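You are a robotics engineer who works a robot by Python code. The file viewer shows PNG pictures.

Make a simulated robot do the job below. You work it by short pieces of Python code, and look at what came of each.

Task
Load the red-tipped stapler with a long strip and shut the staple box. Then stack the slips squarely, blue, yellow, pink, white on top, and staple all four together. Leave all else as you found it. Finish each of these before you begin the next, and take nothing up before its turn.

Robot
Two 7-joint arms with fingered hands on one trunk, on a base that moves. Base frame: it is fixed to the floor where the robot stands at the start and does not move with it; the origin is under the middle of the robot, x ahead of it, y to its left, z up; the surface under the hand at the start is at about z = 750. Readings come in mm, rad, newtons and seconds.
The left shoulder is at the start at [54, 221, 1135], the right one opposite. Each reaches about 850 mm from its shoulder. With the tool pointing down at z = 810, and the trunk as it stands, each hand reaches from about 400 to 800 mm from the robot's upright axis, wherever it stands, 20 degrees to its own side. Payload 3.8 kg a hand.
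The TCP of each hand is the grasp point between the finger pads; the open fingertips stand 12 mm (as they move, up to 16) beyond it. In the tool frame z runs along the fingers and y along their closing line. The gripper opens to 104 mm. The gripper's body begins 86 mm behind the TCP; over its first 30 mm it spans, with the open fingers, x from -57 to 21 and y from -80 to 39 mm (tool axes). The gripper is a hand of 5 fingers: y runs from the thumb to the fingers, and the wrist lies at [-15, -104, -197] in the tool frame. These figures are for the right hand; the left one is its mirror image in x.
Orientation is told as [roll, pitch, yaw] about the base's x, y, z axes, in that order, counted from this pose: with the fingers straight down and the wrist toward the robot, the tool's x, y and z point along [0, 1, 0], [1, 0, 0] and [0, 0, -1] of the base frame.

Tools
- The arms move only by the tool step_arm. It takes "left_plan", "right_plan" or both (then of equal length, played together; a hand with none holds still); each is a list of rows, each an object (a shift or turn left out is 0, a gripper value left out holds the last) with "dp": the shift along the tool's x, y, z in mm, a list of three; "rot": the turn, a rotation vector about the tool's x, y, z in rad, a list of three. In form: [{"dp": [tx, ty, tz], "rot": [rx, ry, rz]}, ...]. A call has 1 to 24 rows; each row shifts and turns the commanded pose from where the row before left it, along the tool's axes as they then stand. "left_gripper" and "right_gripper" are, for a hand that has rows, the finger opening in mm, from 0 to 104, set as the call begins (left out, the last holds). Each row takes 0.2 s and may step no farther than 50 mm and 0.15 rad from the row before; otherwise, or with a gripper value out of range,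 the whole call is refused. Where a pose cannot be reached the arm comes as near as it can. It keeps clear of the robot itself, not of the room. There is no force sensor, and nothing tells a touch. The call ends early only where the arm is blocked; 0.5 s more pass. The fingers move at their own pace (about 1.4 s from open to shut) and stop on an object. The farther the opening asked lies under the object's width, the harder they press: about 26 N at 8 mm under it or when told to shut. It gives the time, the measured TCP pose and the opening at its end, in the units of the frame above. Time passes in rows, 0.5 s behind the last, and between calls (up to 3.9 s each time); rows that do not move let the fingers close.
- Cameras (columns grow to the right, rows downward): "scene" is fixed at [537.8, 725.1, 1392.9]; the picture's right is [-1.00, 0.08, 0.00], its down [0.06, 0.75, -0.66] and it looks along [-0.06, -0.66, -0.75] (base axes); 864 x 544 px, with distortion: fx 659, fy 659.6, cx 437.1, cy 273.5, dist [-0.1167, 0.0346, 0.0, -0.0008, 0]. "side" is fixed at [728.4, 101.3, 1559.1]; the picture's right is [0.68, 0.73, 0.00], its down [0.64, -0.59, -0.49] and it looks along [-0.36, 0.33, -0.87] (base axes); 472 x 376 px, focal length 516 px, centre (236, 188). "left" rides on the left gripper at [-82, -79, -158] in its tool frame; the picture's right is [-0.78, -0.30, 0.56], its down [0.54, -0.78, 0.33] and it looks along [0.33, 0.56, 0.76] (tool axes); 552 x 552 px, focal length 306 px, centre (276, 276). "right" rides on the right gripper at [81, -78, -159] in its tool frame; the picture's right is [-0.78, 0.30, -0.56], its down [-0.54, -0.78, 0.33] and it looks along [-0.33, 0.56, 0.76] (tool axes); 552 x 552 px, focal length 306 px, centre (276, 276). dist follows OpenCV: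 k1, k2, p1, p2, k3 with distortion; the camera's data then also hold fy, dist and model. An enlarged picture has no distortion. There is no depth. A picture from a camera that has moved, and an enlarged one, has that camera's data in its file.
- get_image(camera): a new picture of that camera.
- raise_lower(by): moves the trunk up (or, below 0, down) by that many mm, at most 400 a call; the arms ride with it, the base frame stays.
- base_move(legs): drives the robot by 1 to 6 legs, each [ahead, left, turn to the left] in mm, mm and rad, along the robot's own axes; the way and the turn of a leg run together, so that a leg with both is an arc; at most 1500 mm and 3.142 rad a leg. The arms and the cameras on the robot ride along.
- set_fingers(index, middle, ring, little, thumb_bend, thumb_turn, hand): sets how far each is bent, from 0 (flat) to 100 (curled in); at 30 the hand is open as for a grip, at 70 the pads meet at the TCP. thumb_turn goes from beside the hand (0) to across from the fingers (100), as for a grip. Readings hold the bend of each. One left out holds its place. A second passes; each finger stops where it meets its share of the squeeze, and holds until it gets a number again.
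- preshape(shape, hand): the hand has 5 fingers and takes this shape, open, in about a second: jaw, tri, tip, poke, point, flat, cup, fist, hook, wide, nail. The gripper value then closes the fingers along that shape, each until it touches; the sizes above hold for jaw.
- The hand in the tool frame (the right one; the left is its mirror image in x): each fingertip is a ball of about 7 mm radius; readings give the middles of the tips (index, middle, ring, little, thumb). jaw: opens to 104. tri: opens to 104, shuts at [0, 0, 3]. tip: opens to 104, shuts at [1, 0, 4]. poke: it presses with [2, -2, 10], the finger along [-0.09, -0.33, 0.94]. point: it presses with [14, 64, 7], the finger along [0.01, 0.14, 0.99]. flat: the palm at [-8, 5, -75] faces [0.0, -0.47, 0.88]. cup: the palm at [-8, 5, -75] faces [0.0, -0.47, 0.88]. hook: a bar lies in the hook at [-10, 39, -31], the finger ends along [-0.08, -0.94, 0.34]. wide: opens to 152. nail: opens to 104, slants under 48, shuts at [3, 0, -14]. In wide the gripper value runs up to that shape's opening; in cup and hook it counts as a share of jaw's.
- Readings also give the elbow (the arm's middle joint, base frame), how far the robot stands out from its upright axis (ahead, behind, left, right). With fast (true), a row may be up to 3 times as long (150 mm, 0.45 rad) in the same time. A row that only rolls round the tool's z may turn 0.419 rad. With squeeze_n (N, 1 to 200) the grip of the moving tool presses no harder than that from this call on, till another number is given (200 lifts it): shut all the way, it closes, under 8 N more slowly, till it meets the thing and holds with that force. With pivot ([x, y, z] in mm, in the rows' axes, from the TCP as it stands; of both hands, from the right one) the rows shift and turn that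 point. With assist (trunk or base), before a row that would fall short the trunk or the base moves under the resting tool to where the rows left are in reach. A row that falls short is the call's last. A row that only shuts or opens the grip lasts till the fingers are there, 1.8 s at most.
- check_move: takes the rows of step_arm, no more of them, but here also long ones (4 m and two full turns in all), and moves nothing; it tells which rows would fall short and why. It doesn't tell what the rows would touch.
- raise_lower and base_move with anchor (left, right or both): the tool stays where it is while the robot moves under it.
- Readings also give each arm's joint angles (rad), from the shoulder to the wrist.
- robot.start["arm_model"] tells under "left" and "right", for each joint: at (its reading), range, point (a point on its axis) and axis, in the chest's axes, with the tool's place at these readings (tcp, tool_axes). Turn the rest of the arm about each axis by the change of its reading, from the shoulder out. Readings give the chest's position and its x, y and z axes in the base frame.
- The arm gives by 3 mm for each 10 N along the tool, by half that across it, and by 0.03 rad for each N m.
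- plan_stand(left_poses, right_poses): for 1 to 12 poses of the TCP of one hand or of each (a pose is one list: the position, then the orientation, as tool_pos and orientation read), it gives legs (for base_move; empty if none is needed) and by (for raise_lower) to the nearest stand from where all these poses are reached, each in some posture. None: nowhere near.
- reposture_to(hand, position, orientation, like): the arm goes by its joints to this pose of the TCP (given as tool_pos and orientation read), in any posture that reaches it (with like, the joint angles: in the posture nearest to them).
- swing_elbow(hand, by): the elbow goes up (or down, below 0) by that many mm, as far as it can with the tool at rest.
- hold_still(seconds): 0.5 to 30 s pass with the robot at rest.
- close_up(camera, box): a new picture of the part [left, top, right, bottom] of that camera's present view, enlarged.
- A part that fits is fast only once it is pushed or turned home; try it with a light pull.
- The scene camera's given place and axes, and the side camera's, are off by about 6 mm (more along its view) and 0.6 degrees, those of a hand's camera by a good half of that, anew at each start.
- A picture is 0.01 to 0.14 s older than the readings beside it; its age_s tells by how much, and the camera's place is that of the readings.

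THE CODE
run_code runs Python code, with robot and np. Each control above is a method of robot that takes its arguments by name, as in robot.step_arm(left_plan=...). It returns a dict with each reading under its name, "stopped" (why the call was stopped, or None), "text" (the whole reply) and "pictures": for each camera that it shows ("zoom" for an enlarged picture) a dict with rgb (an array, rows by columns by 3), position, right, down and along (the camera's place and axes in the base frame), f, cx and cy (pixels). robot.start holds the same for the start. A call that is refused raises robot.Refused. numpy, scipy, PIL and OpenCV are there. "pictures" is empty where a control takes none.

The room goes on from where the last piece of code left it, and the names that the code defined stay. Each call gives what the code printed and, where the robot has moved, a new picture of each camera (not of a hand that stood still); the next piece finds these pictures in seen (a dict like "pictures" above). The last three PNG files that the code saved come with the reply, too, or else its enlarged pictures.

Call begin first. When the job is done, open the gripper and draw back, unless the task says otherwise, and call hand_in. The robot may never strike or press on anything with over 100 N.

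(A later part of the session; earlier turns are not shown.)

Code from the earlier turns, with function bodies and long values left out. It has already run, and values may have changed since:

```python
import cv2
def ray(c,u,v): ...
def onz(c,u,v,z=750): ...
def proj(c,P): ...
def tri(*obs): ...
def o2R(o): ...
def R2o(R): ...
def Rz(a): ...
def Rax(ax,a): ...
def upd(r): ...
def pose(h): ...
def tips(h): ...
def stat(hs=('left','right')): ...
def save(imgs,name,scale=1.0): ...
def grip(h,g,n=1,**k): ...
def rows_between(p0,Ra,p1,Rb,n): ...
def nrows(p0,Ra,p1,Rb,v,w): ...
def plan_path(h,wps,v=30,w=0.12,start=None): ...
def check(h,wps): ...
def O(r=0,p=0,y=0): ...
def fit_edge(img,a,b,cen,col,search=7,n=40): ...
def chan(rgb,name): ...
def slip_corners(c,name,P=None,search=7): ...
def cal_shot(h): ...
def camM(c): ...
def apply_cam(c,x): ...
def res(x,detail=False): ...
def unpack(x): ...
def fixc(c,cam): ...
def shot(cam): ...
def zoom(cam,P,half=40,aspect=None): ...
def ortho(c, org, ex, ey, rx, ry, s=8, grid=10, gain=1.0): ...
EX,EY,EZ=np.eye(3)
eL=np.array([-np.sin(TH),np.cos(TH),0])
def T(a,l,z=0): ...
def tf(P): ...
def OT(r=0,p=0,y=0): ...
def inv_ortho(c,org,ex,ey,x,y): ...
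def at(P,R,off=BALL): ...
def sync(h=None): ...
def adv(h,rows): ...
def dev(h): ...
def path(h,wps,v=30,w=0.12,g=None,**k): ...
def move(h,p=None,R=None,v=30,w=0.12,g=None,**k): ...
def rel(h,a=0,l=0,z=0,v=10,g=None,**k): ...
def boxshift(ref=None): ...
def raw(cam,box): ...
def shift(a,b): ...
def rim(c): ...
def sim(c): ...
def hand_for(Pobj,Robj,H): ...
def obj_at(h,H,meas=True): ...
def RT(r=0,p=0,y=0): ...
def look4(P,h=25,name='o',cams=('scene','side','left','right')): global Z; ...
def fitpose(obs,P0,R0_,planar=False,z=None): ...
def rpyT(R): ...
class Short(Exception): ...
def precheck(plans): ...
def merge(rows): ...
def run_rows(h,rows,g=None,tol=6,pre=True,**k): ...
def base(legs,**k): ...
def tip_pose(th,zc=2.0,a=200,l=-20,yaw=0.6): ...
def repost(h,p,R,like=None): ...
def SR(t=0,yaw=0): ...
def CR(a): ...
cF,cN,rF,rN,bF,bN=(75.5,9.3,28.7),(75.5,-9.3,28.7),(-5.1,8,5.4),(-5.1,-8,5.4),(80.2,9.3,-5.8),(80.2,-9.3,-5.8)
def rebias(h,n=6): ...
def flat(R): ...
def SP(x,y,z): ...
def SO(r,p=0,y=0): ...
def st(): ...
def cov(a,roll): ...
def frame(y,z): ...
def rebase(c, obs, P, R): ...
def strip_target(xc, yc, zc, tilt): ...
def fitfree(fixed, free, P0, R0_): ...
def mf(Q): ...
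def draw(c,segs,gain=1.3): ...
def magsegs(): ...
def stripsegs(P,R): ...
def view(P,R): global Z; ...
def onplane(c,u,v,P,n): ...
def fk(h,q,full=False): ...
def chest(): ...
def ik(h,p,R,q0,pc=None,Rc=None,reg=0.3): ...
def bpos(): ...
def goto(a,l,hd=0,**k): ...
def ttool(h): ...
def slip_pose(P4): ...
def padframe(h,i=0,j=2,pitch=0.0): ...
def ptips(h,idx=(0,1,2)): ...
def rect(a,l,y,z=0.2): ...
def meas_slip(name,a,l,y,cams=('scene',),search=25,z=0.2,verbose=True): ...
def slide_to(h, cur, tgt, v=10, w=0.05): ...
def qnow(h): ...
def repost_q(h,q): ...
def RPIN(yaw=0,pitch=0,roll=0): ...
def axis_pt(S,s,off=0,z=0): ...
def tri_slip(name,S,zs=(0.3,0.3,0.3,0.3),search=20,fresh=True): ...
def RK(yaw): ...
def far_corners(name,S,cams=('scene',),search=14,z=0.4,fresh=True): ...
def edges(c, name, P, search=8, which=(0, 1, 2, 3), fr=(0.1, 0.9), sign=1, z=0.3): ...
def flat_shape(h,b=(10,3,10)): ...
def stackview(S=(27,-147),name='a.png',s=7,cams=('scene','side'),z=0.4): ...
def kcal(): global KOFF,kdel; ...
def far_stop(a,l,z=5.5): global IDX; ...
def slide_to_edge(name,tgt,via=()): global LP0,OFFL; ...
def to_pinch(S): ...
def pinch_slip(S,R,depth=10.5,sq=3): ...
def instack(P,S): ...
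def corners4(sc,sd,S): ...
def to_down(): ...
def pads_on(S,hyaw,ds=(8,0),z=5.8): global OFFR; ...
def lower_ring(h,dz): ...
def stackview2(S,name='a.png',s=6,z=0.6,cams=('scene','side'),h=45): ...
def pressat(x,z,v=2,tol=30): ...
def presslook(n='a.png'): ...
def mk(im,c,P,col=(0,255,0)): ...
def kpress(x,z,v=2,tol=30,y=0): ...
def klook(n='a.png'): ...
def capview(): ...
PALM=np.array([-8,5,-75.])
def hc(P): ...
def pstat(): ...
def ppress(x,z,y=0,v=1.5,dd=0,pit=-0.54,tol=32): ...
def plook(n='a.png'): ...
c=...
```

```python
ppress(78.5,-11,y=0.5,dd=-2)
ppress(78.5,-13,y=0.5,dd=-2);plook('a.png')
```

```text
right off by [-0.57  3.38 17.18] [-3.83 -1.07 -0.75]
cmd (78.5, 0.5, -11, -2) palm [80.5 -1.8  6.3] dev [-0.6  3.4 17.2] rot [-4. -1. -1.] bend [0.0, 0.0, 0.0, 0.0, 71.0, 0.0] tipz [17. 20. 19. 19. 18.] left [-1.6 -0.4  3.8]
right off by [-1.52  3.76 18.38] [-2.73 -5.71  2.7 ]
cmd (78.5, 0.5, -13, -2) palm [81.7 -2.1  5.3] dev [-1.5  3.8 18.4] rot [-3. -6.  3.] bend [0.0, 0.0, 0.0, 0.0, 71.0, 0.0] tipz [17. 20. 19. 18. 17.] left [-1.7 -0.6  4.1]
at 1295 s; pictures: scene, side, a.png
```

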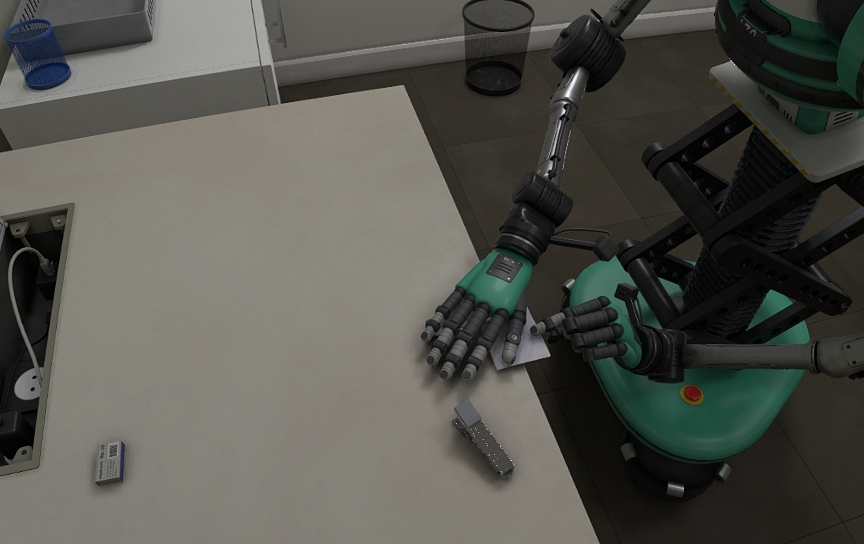

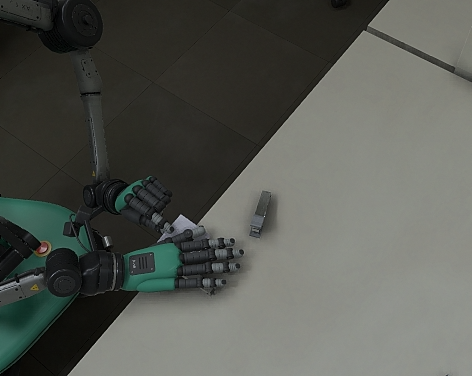

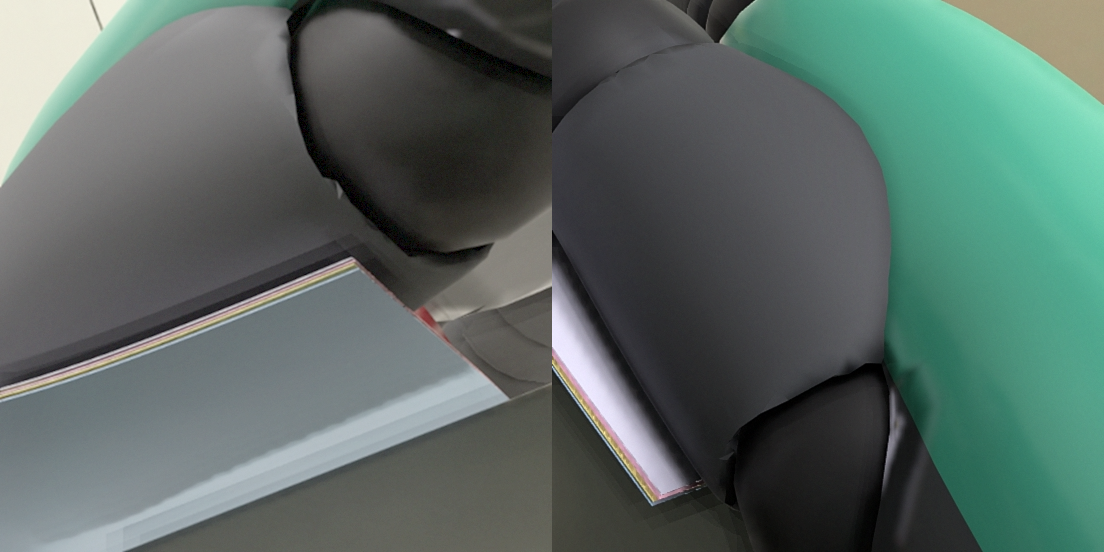

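```python
ppress(79,-3,y=0.5,dd=-2,v=3)
ppress(79,8,y=0.5,dd=-1,v=3)
ppress(78.5,15,y=0.5,v=2)
rel('left',z=2.5,v=1.5)
ppress(77,23,v=2)
ppress(76,32,v=3)
ppress(76,90,v=10)
move('right',at(T(40,-200,110),OT(0,-0.49,1.0),PALM),OT(0,-0.49,1.0),v=25,w=0.08)
look4(SP(76,0,0),25,'o',cams=('scene','side','left','right'))
```

```text
right off by [-0.37  3.45 12.78] [-3.35  0.86 -0.73]
cmd (79, 0.5, -3, -2) palm [80.6 -1.8  9.9] dev [-0.4  3.5 12.8] rot [-3.  1. -1.] bend [0.0, 0.0, 0.0, 0.0, 71.0, 0.0] tipz [21. 24. 23. 21. 22.] left [ 0.2 -0.6  3.6]
cmd (79, 0.5, 8, -1) palm [80.2 -0.7 11.1] dev [-0.5  1.5  3. ] rot [-5.  1. -4.] bend [0.0, 0.0, 0.0, 0.0, 71.0, 0.0] tipz [22. 25. 24. 22. 23.] left [-0.5  0.4  3.1]
cmd (78.5, 0.5, 15, 0) palm [77.8 -0.7 15.6] dev [1.  1.1 0.7] rot [-1. -4. -6.] bend [0.0, 0.0, 0.0, 0.0, 71.0, 0.0] tipz [27. 30. 29. 27. 27.] left [-0.1  0.3  2.8]
cmd (77, 0, 23, 0) palm [76.8 -1.6 22.2] dev [ 0.3  1.5 -0.8] rot [ 1. -1. -7.] bend [0.0, 0.0, 0.0, 0.0, 71.0, 0.0] tipz [34. 36. 35. 33. 34.] left [ 0.  -0.   1.6]
cmd (76, 0, 32, 0) palm [75.3 -1.6 29.9] dev [ 0.9  1.5 -2.1] rot [ 1. -1. -7.] bend [0.0, 0.0, 0.0, 0.0, 71.0, 0.0] tipz [41. 44. 43. 41. 42.] left [0.  0.2 1.5]
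cmd (76, 0, 90, 0) palm [75.7 -2.6 88.1] dev [ 0.4  2.5 -1.9] rot [ 1. -1. -7.] bend [0.0, 0.0, 0.0, 0.0, 71.0, 0.0] tipz [100. 102. 101.  99. 100.] left [ 0.  -1.   2.8]
at 1304 s; pictures: scene, right, side, o1.png, o2.png
```

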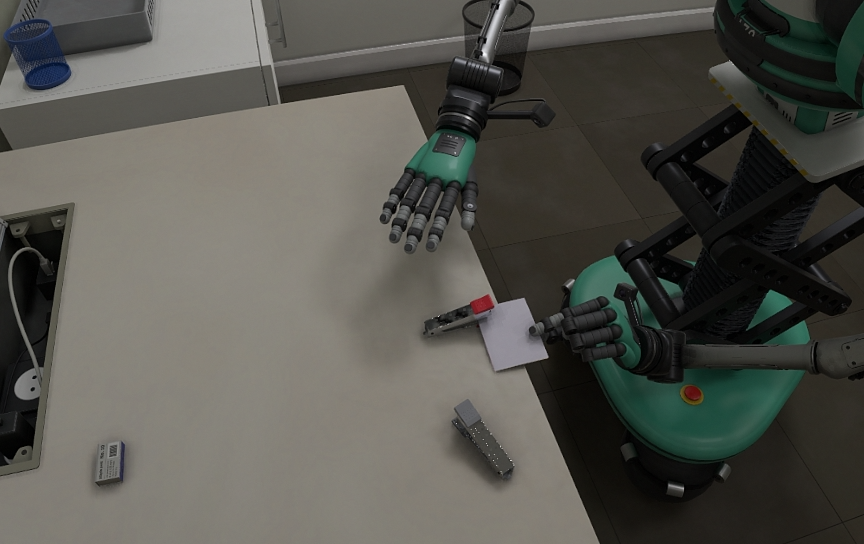

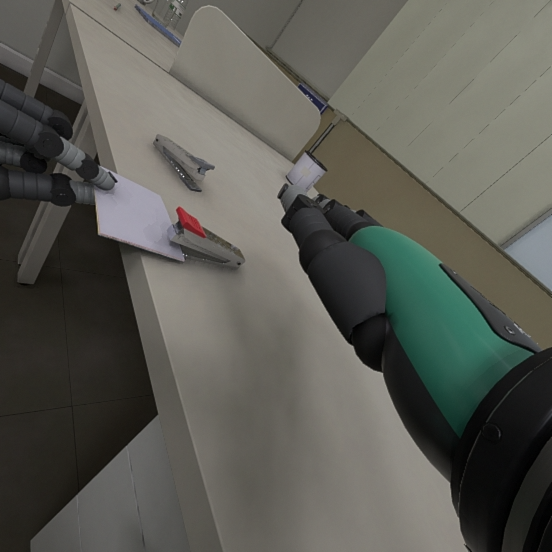

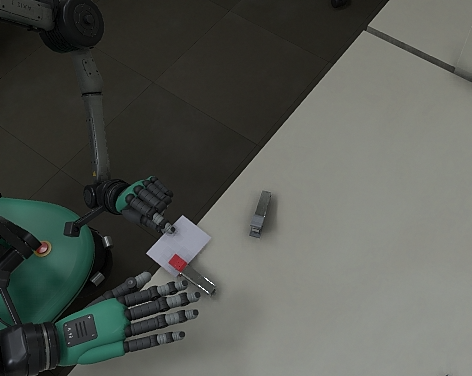

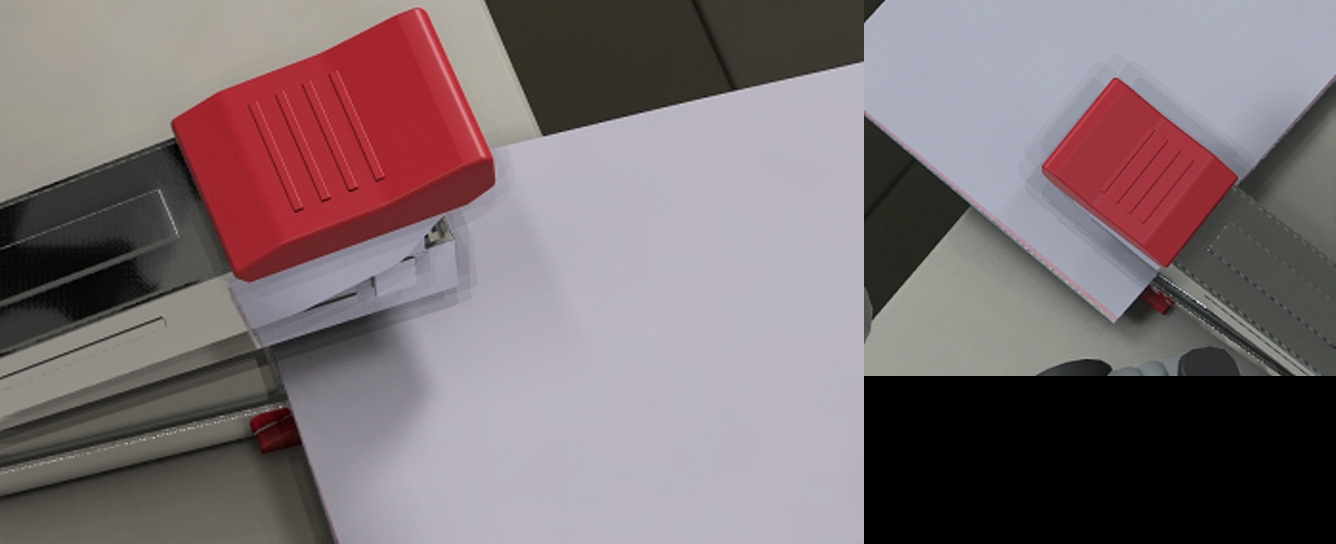

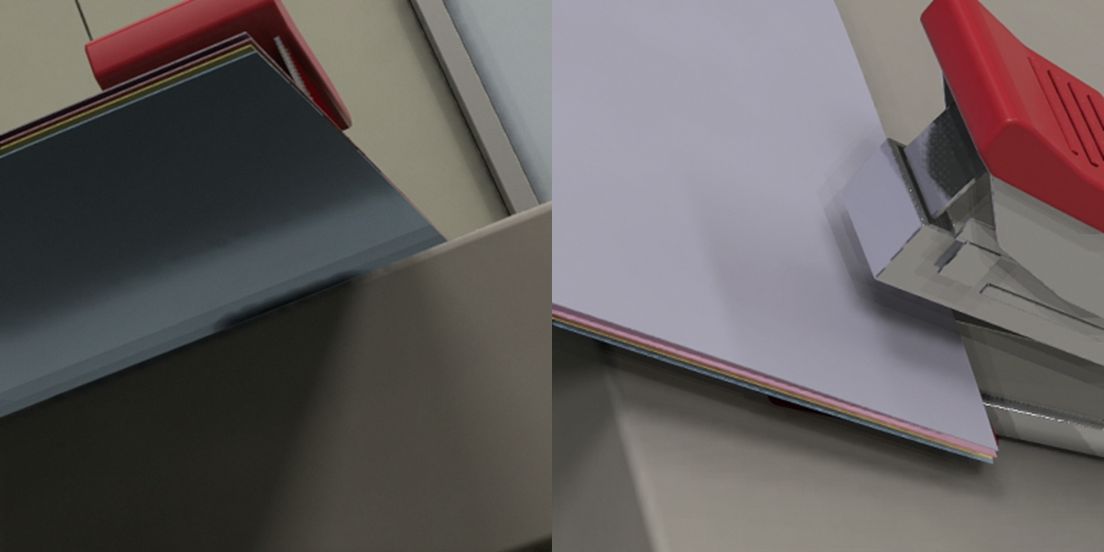

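```python
rel('left',a=-14,v=2)
look4(SP(84,0,0),22,'o',cams=('scene','side','left','right'))
c=zoom('right',SP(45,0,6),45,1.0);c2=zoom('right',SP(68,0,8),16,1.0)
save([np.clip(c['rgb']*1.3,0,255),np.clip(c2['rgb']*1.3,0,255)],'a.png')
```

```text
at 1306 s; pictures: scene, left, side, o1.png, o2.png, a.png
```

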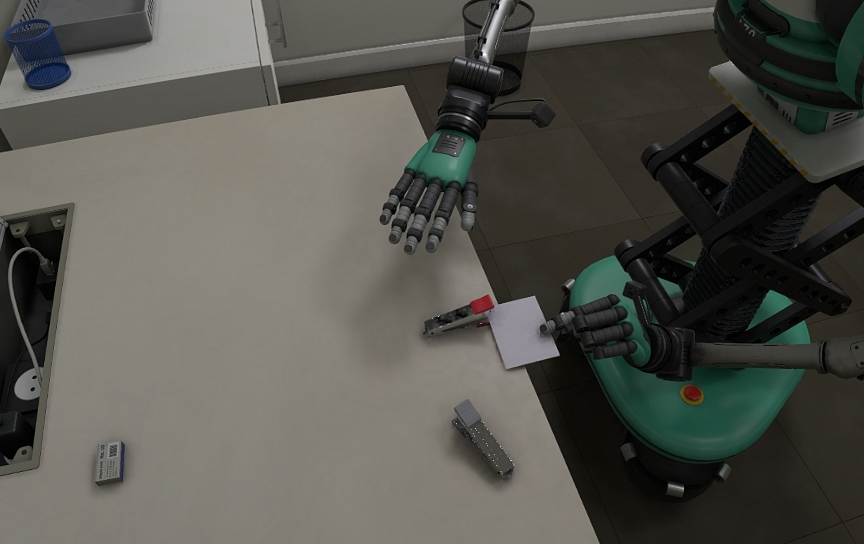

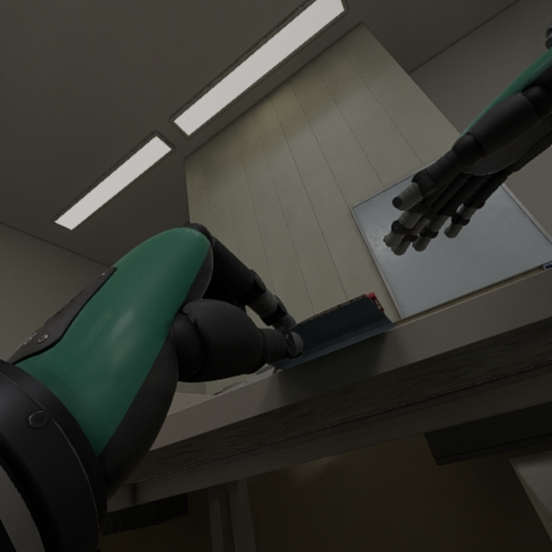

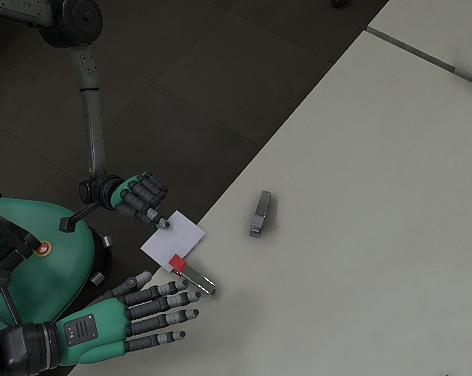

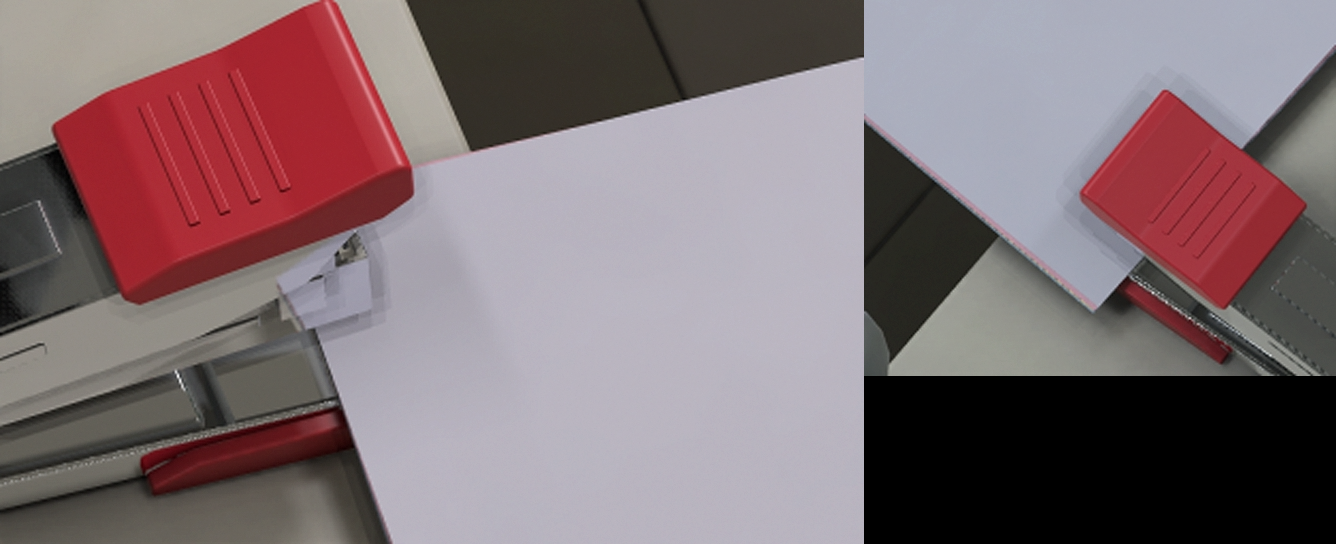

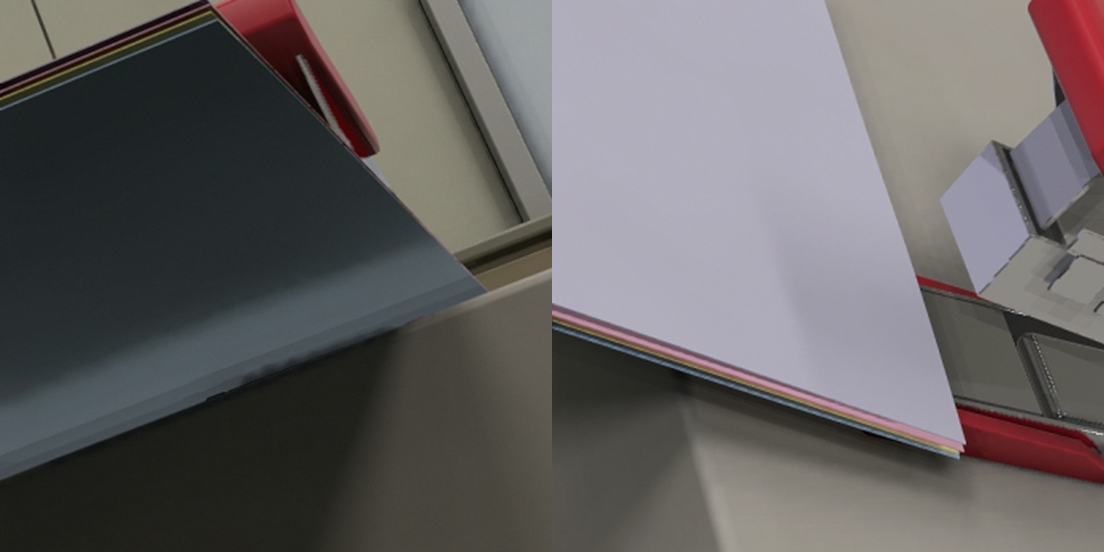

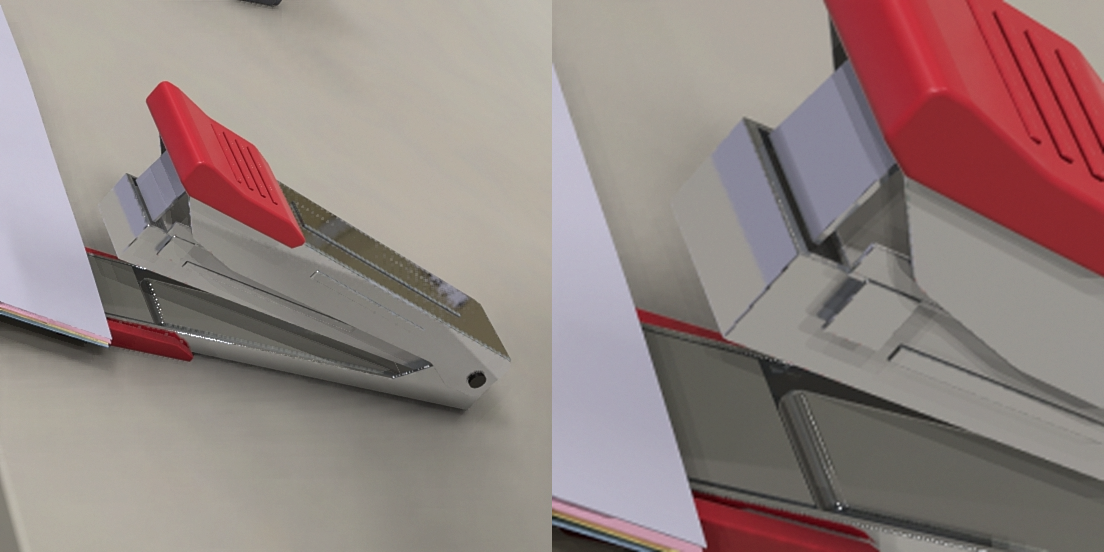

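```python
import linecache,os,glob,time
ks=[k for k in linecache.cache.keys() if not k.endswith('.py') or not os.path.exists(k)]
print(len(ks),ks[:5],ks[-3:])
for f in sorted(glob.glob('*.png'),key=os.path.getmtime): print(f,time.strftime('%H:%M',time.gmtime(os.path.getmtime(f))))
```

```text
250 ['code0', 'code1', 'code2', 'code3', 'code4'] ['code247', 'code248', 'code249']
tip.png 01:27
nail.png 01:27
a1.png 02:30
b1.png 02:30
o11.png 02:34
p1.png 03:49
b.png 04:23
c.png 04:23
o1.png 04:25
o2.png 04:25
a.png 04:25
at 1306 s; pictures: none, as the robot has not moved
```

View /tmp/a1.png

```text
The path /tmp/a1.png does not exist. Please provide a valid path.
```

```python
CAMO=np.array([81,-78,-159.])
Rv=OT(0,-0.54,1.2)
tg=at(T(8,-170,82),Rv,CAMO)
print(check('right',[(tg+EZ*30,Rv),(tg,Rv)]))
print('palm',tf(tg+Rv@PALM),'thumbMCP',tf(tg+Rv@(PALM+np.array([35,0,0]))))
move('right',tg+EZ*30,Rv,v=20,w=0.06);move('right',tg,Rv,v=8)
c=zoom('right',SP(68,0,13),13,1.0);c2=zoom('right',SP(60,0,6),32,1.0)
save([np.clip((c['rgb']/255.)**0.7*300,0,255),np.clip(c2['rgb']*1.3,0,255)],'a.png')
```

```text
right hand would fall short: row 2 (row 2: the arm is stretched; short by 27.0 mm and 0.0 rad; the last pose is in reach with the trunk moved by -100.0 mm; with assist the robot looks for a place from which the rows are in reach)
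right fingertips at the last pose, as now bent (base frame): [[546.0, 332.0, 808.0], [569.0, 338.0, 810.0], [589.0, 326.0, 809.0], [606.0, 296.0, 807.0], [509.0, 292.0, 807.0]]
palm [132.4  -95.65  52.63] thumbMCP [ 99.78 -82.96  52.63]
Traceback (most recent call last):
  File "code18", line 26, in move
    def move(h,p=None,R=None,v=30,w=0.12,g=None,**k): return path(h,[(p,R)],v,w,g,**k)
                                                             ~~~~^^^^^^^^^^^^^^^^^^^^^
  File "code18", line 22, in path
    r=run_rows(h,plan_path(h,wps,v,w,CMD[h]),g,**k)
  File "code36", line 19, in run_rows
    if pre: precheck({h:rows})
            ~~~~~~~~^^^^^^^^^^
  File "code36", line 10, in precheck
    if 'every row is in reach' not in t: raise Short(t[:420])
                                         ^^^^^^^^^^^^^^^^^^^^
Short: right hand would fall short: row 8 (row 8: the arm is stretched; short by 3.0 mm and 0.0 rad; the last pose is in reach with the trunk moved by -100.0 mm; with assist the robot looks for a place from which the rows are in reach)
right fingertips at the last pose, as now bent (base frame): [[549.0, 333.0, 834.0], [572.0, 339.0, 836.0], [592.0, 326.0, 836.0], [609.0, 296.0, 834.0], [511.0, 293.0, 834.0]]
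at 1306 s; pictures: scene, side
```

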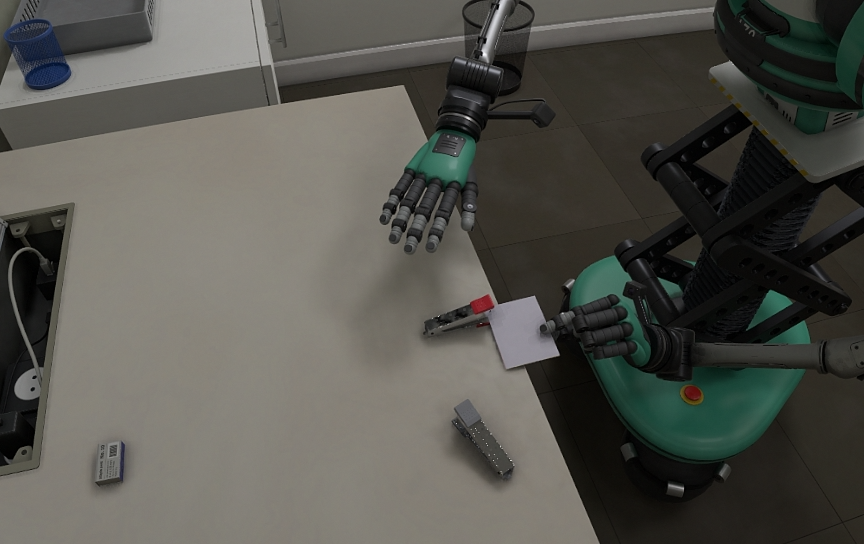

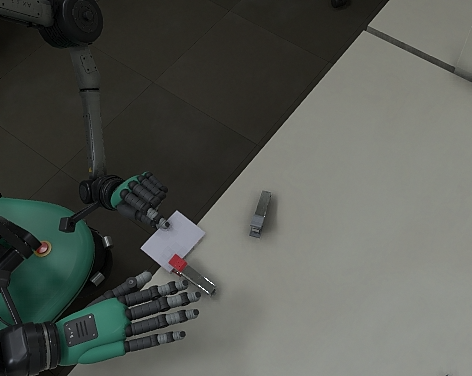

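```python
Rv=OT(0,-0.54,1.25)
tg=at(T(-10,-200,84),Rv,CAMO)
print(check('right',[(tg+EZ*30,Rv),(tg,Rv)])[:200])
print('palm',tf(tg+Rv@PALM),'thumbMCP',tf(tg+Rv@(PALM+np.array([35,0,0]))))
move('right',tg+EZ*30,Rv,v=20,w=0.06);move('right',tg,Rv,v=8)
c=zoom('right',SP(68,0,13),15,1.0);c2=zoom('right',SP(60,0,6),32,1.0)
save([np.clip((c['rgb']/255.)**0.7*300,0,255),np.clip(c2['rgb']*1.3,0,255)],'a.png')
```

```text
every row is in reach
right fingertips at the last pose, as now bent (base frame): [[523.0, 304.0, 810.0], [547.0, 312.0, 812.0], [567.0, 300.0, 811.0], [586.0, 272.0, 809.0], [488.0, 262.0, 809.0]]
palm [ 110.53 -119.52   54.63] thumbMCP [  77.31 -108.49   54.63]
at 1310 s; pictures: scene, right, side, a.png
```

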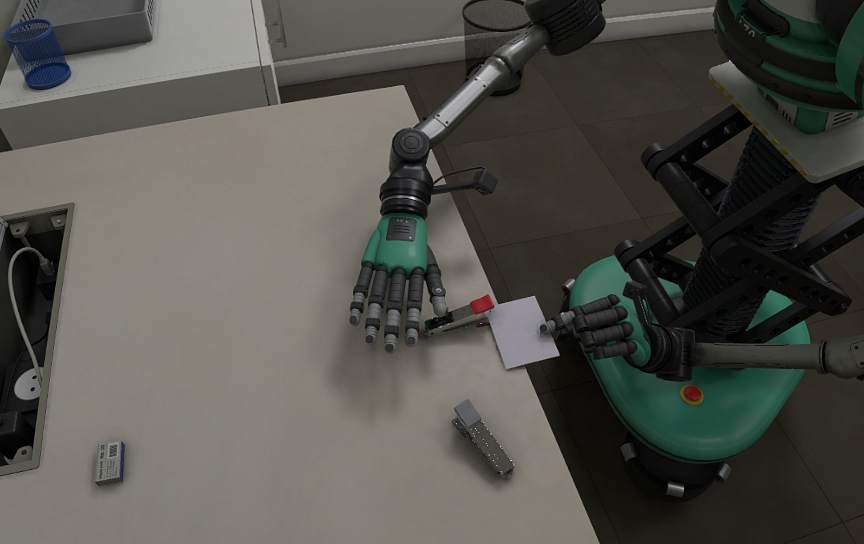

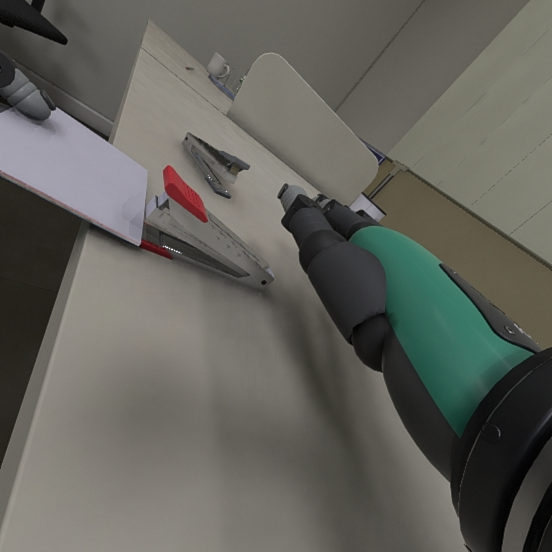

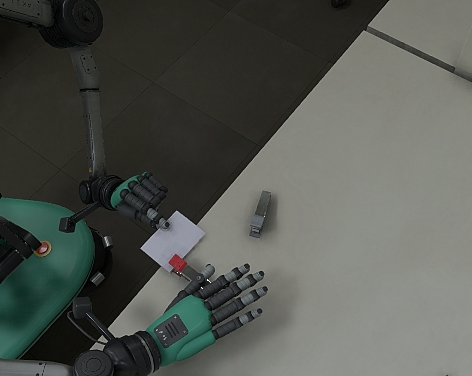

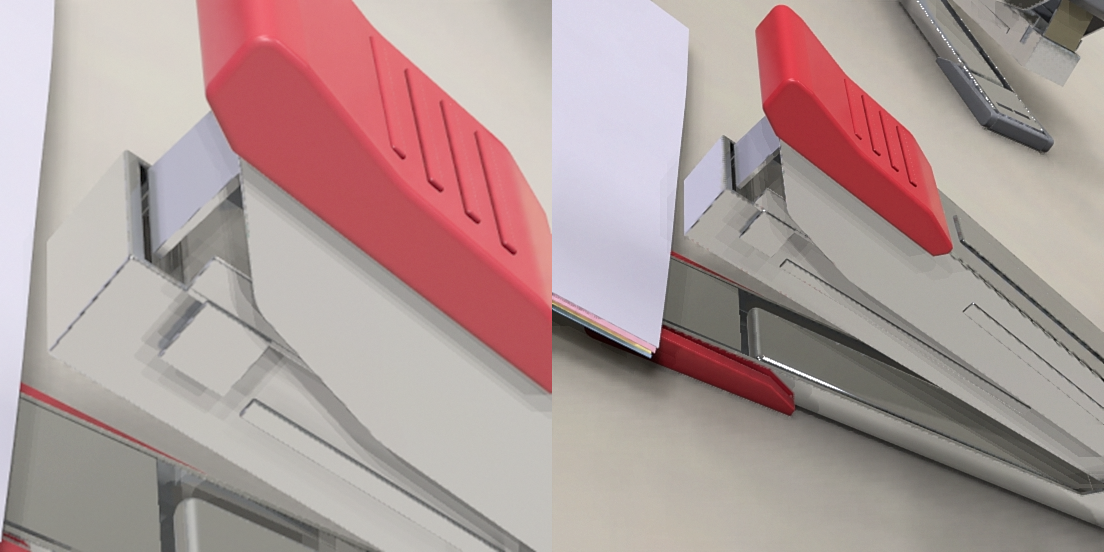

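```python
def slot(n=3,half=6.5):
    cs=[zoom('right',SP(70,2,16),half*2,1.0) for i in range(n)]
    c=cs[0];im=np.mean([x['rgb'].astype(float) for x in cs],0)
    im=im[138:414,138:414]
    return cv2.resize(np.clip((im/255.)**0.75*340,0,255),None,fx=2.4,fy=2.4,interpolation=cv2.INTER_CUBIC)
i1=slot()
move('right',at(T(0,-185,100),Rv,CAMO),Rv,v=8)
i2=slot()
save([i1,i2],'a.png')
```

```text
at 1311 s; pictures: scene, right, side, a.png
```

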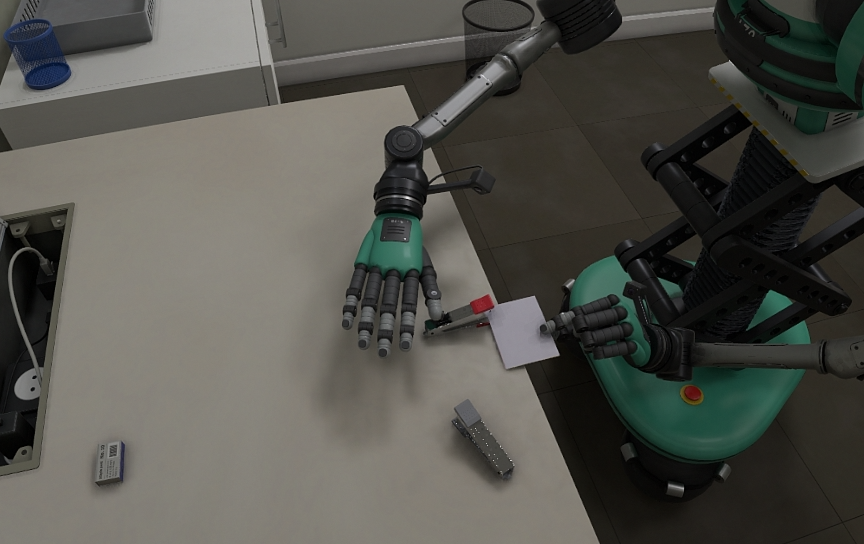

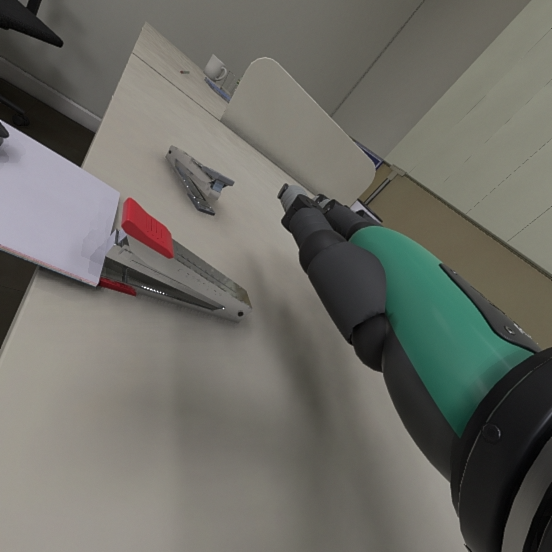

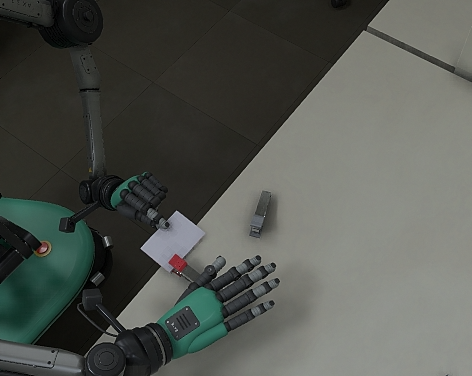

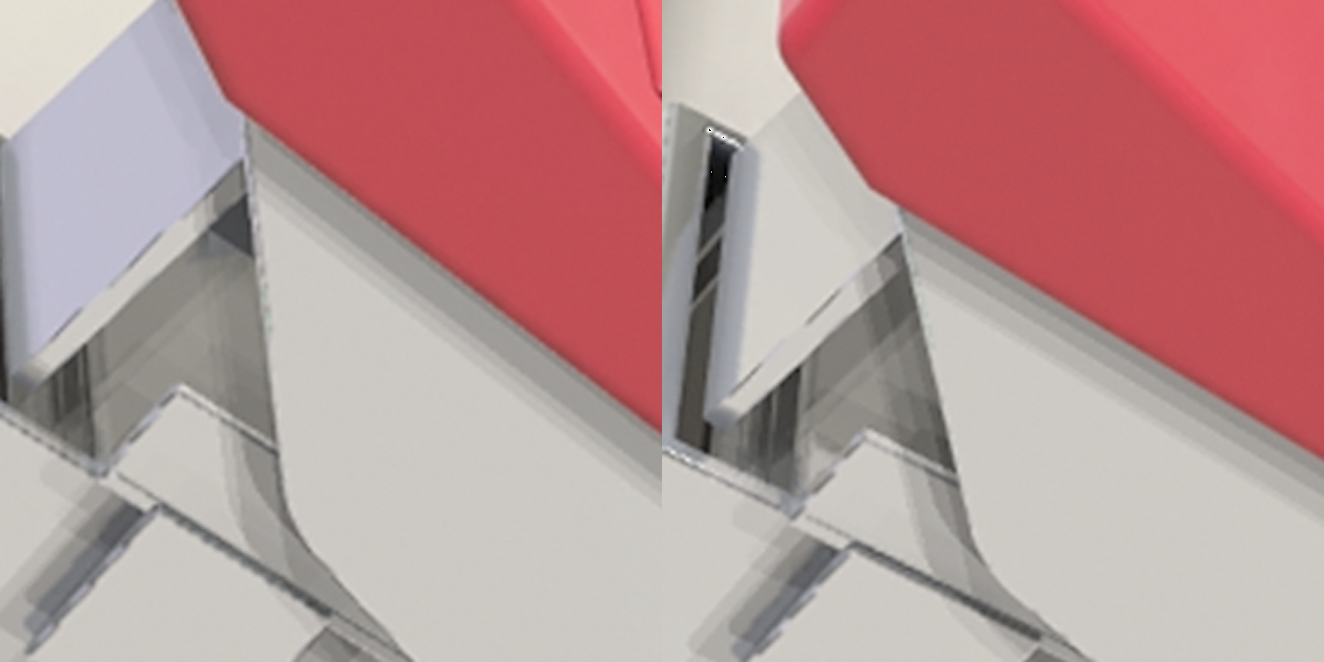

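```python
rel('left',z=2.5,v=1.5)
site=SP(74.3+14,0,-2)
c=zoom('left',site,16,1.0);print([proj(c,SP(88.3,y,-1.5)).round(0) for y in (-5,5)])
c2=zoom('right',SP(84,0,-2),18,1.0)
save([np.clip((c['rgb']/255.)**0.6*380,0,255),np.clip(c2['rgb']*1.2,0,255)],'a.png')
c=zoom('left',site+eL*60,22,1.0)
c2=zoom('scene',site+eL*30,45)
save([np.clip((c['rgb']/255.)**0.6*380,0,255),np.clip((c2['rgb'].astype(float)-60)*2.0,0,255)],'b.png')
```

```text
[array([187., 299.]), array([350., 237.])]
at 1312 s; pictures: scene, side, a.png, b.png
```

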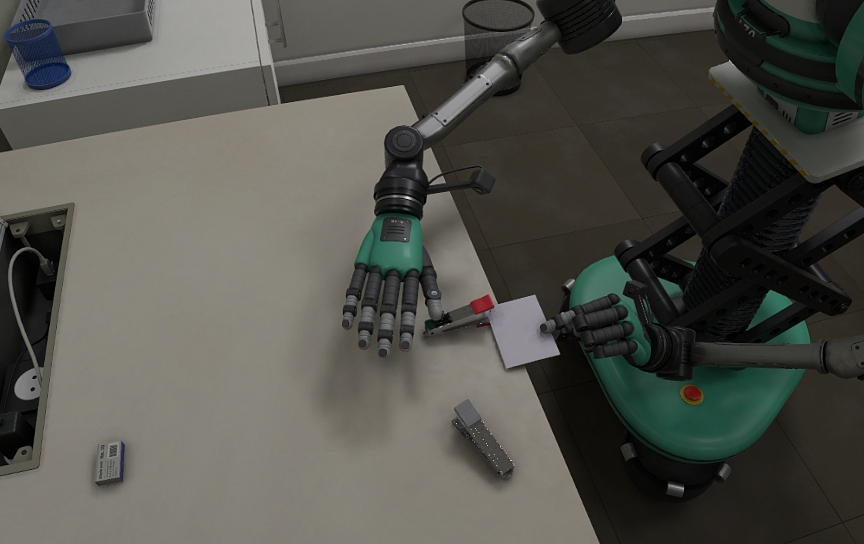

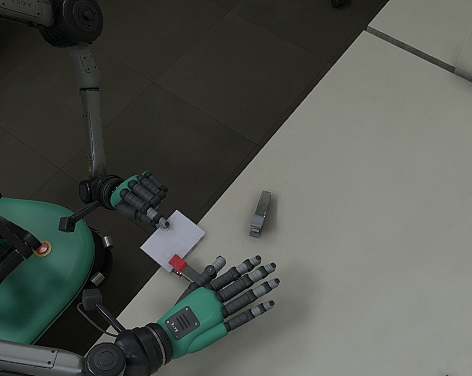

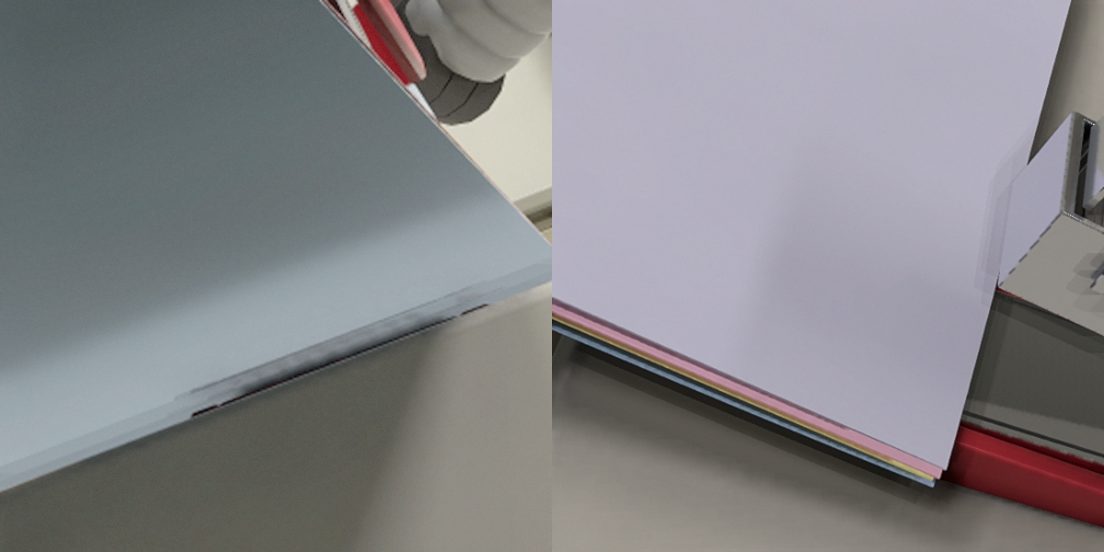

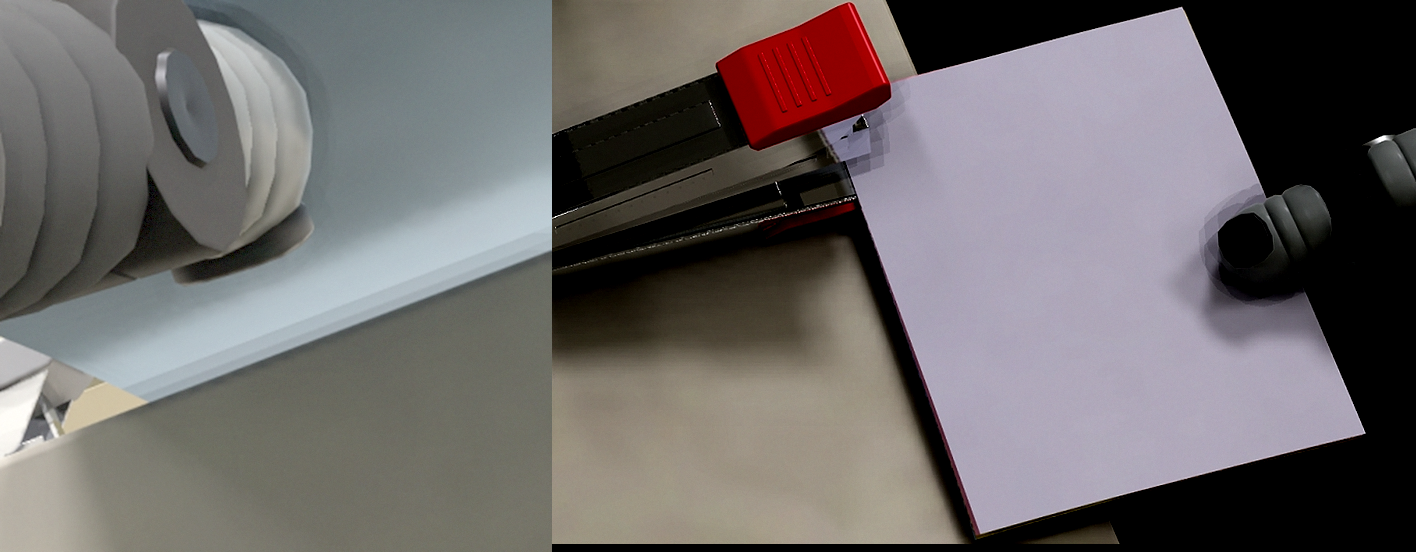

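```python
move('right',at(T(-5,-195,80),Rv,CAMO),Rv,v=8)
cR=zoom('right',SP(42,0,8),48,1.0);cS=zoom('scene',SP(42,0,8),32)
save([cv2.resize(np.clip(cR['rgb']*1.25,0,255),None,fx=2,fy=2,interpolation=cv2.INTER_CUBIC)],'a.png')
save([np.clip(cS['rgb']*1.3,0,255)],'b.png')
cR2=zoom('right',SP(68,0,8),24,1.0)
save([cv2.resize(np.clip(cR2['rgb']*1.25,0,255),None,fx=2,fy=2,interpolation=cv2.INTER_CUBIC)],'c.png')
```

```text
at 1313 s; pictures: scene, right, side, a.png, b.png, c.png
```

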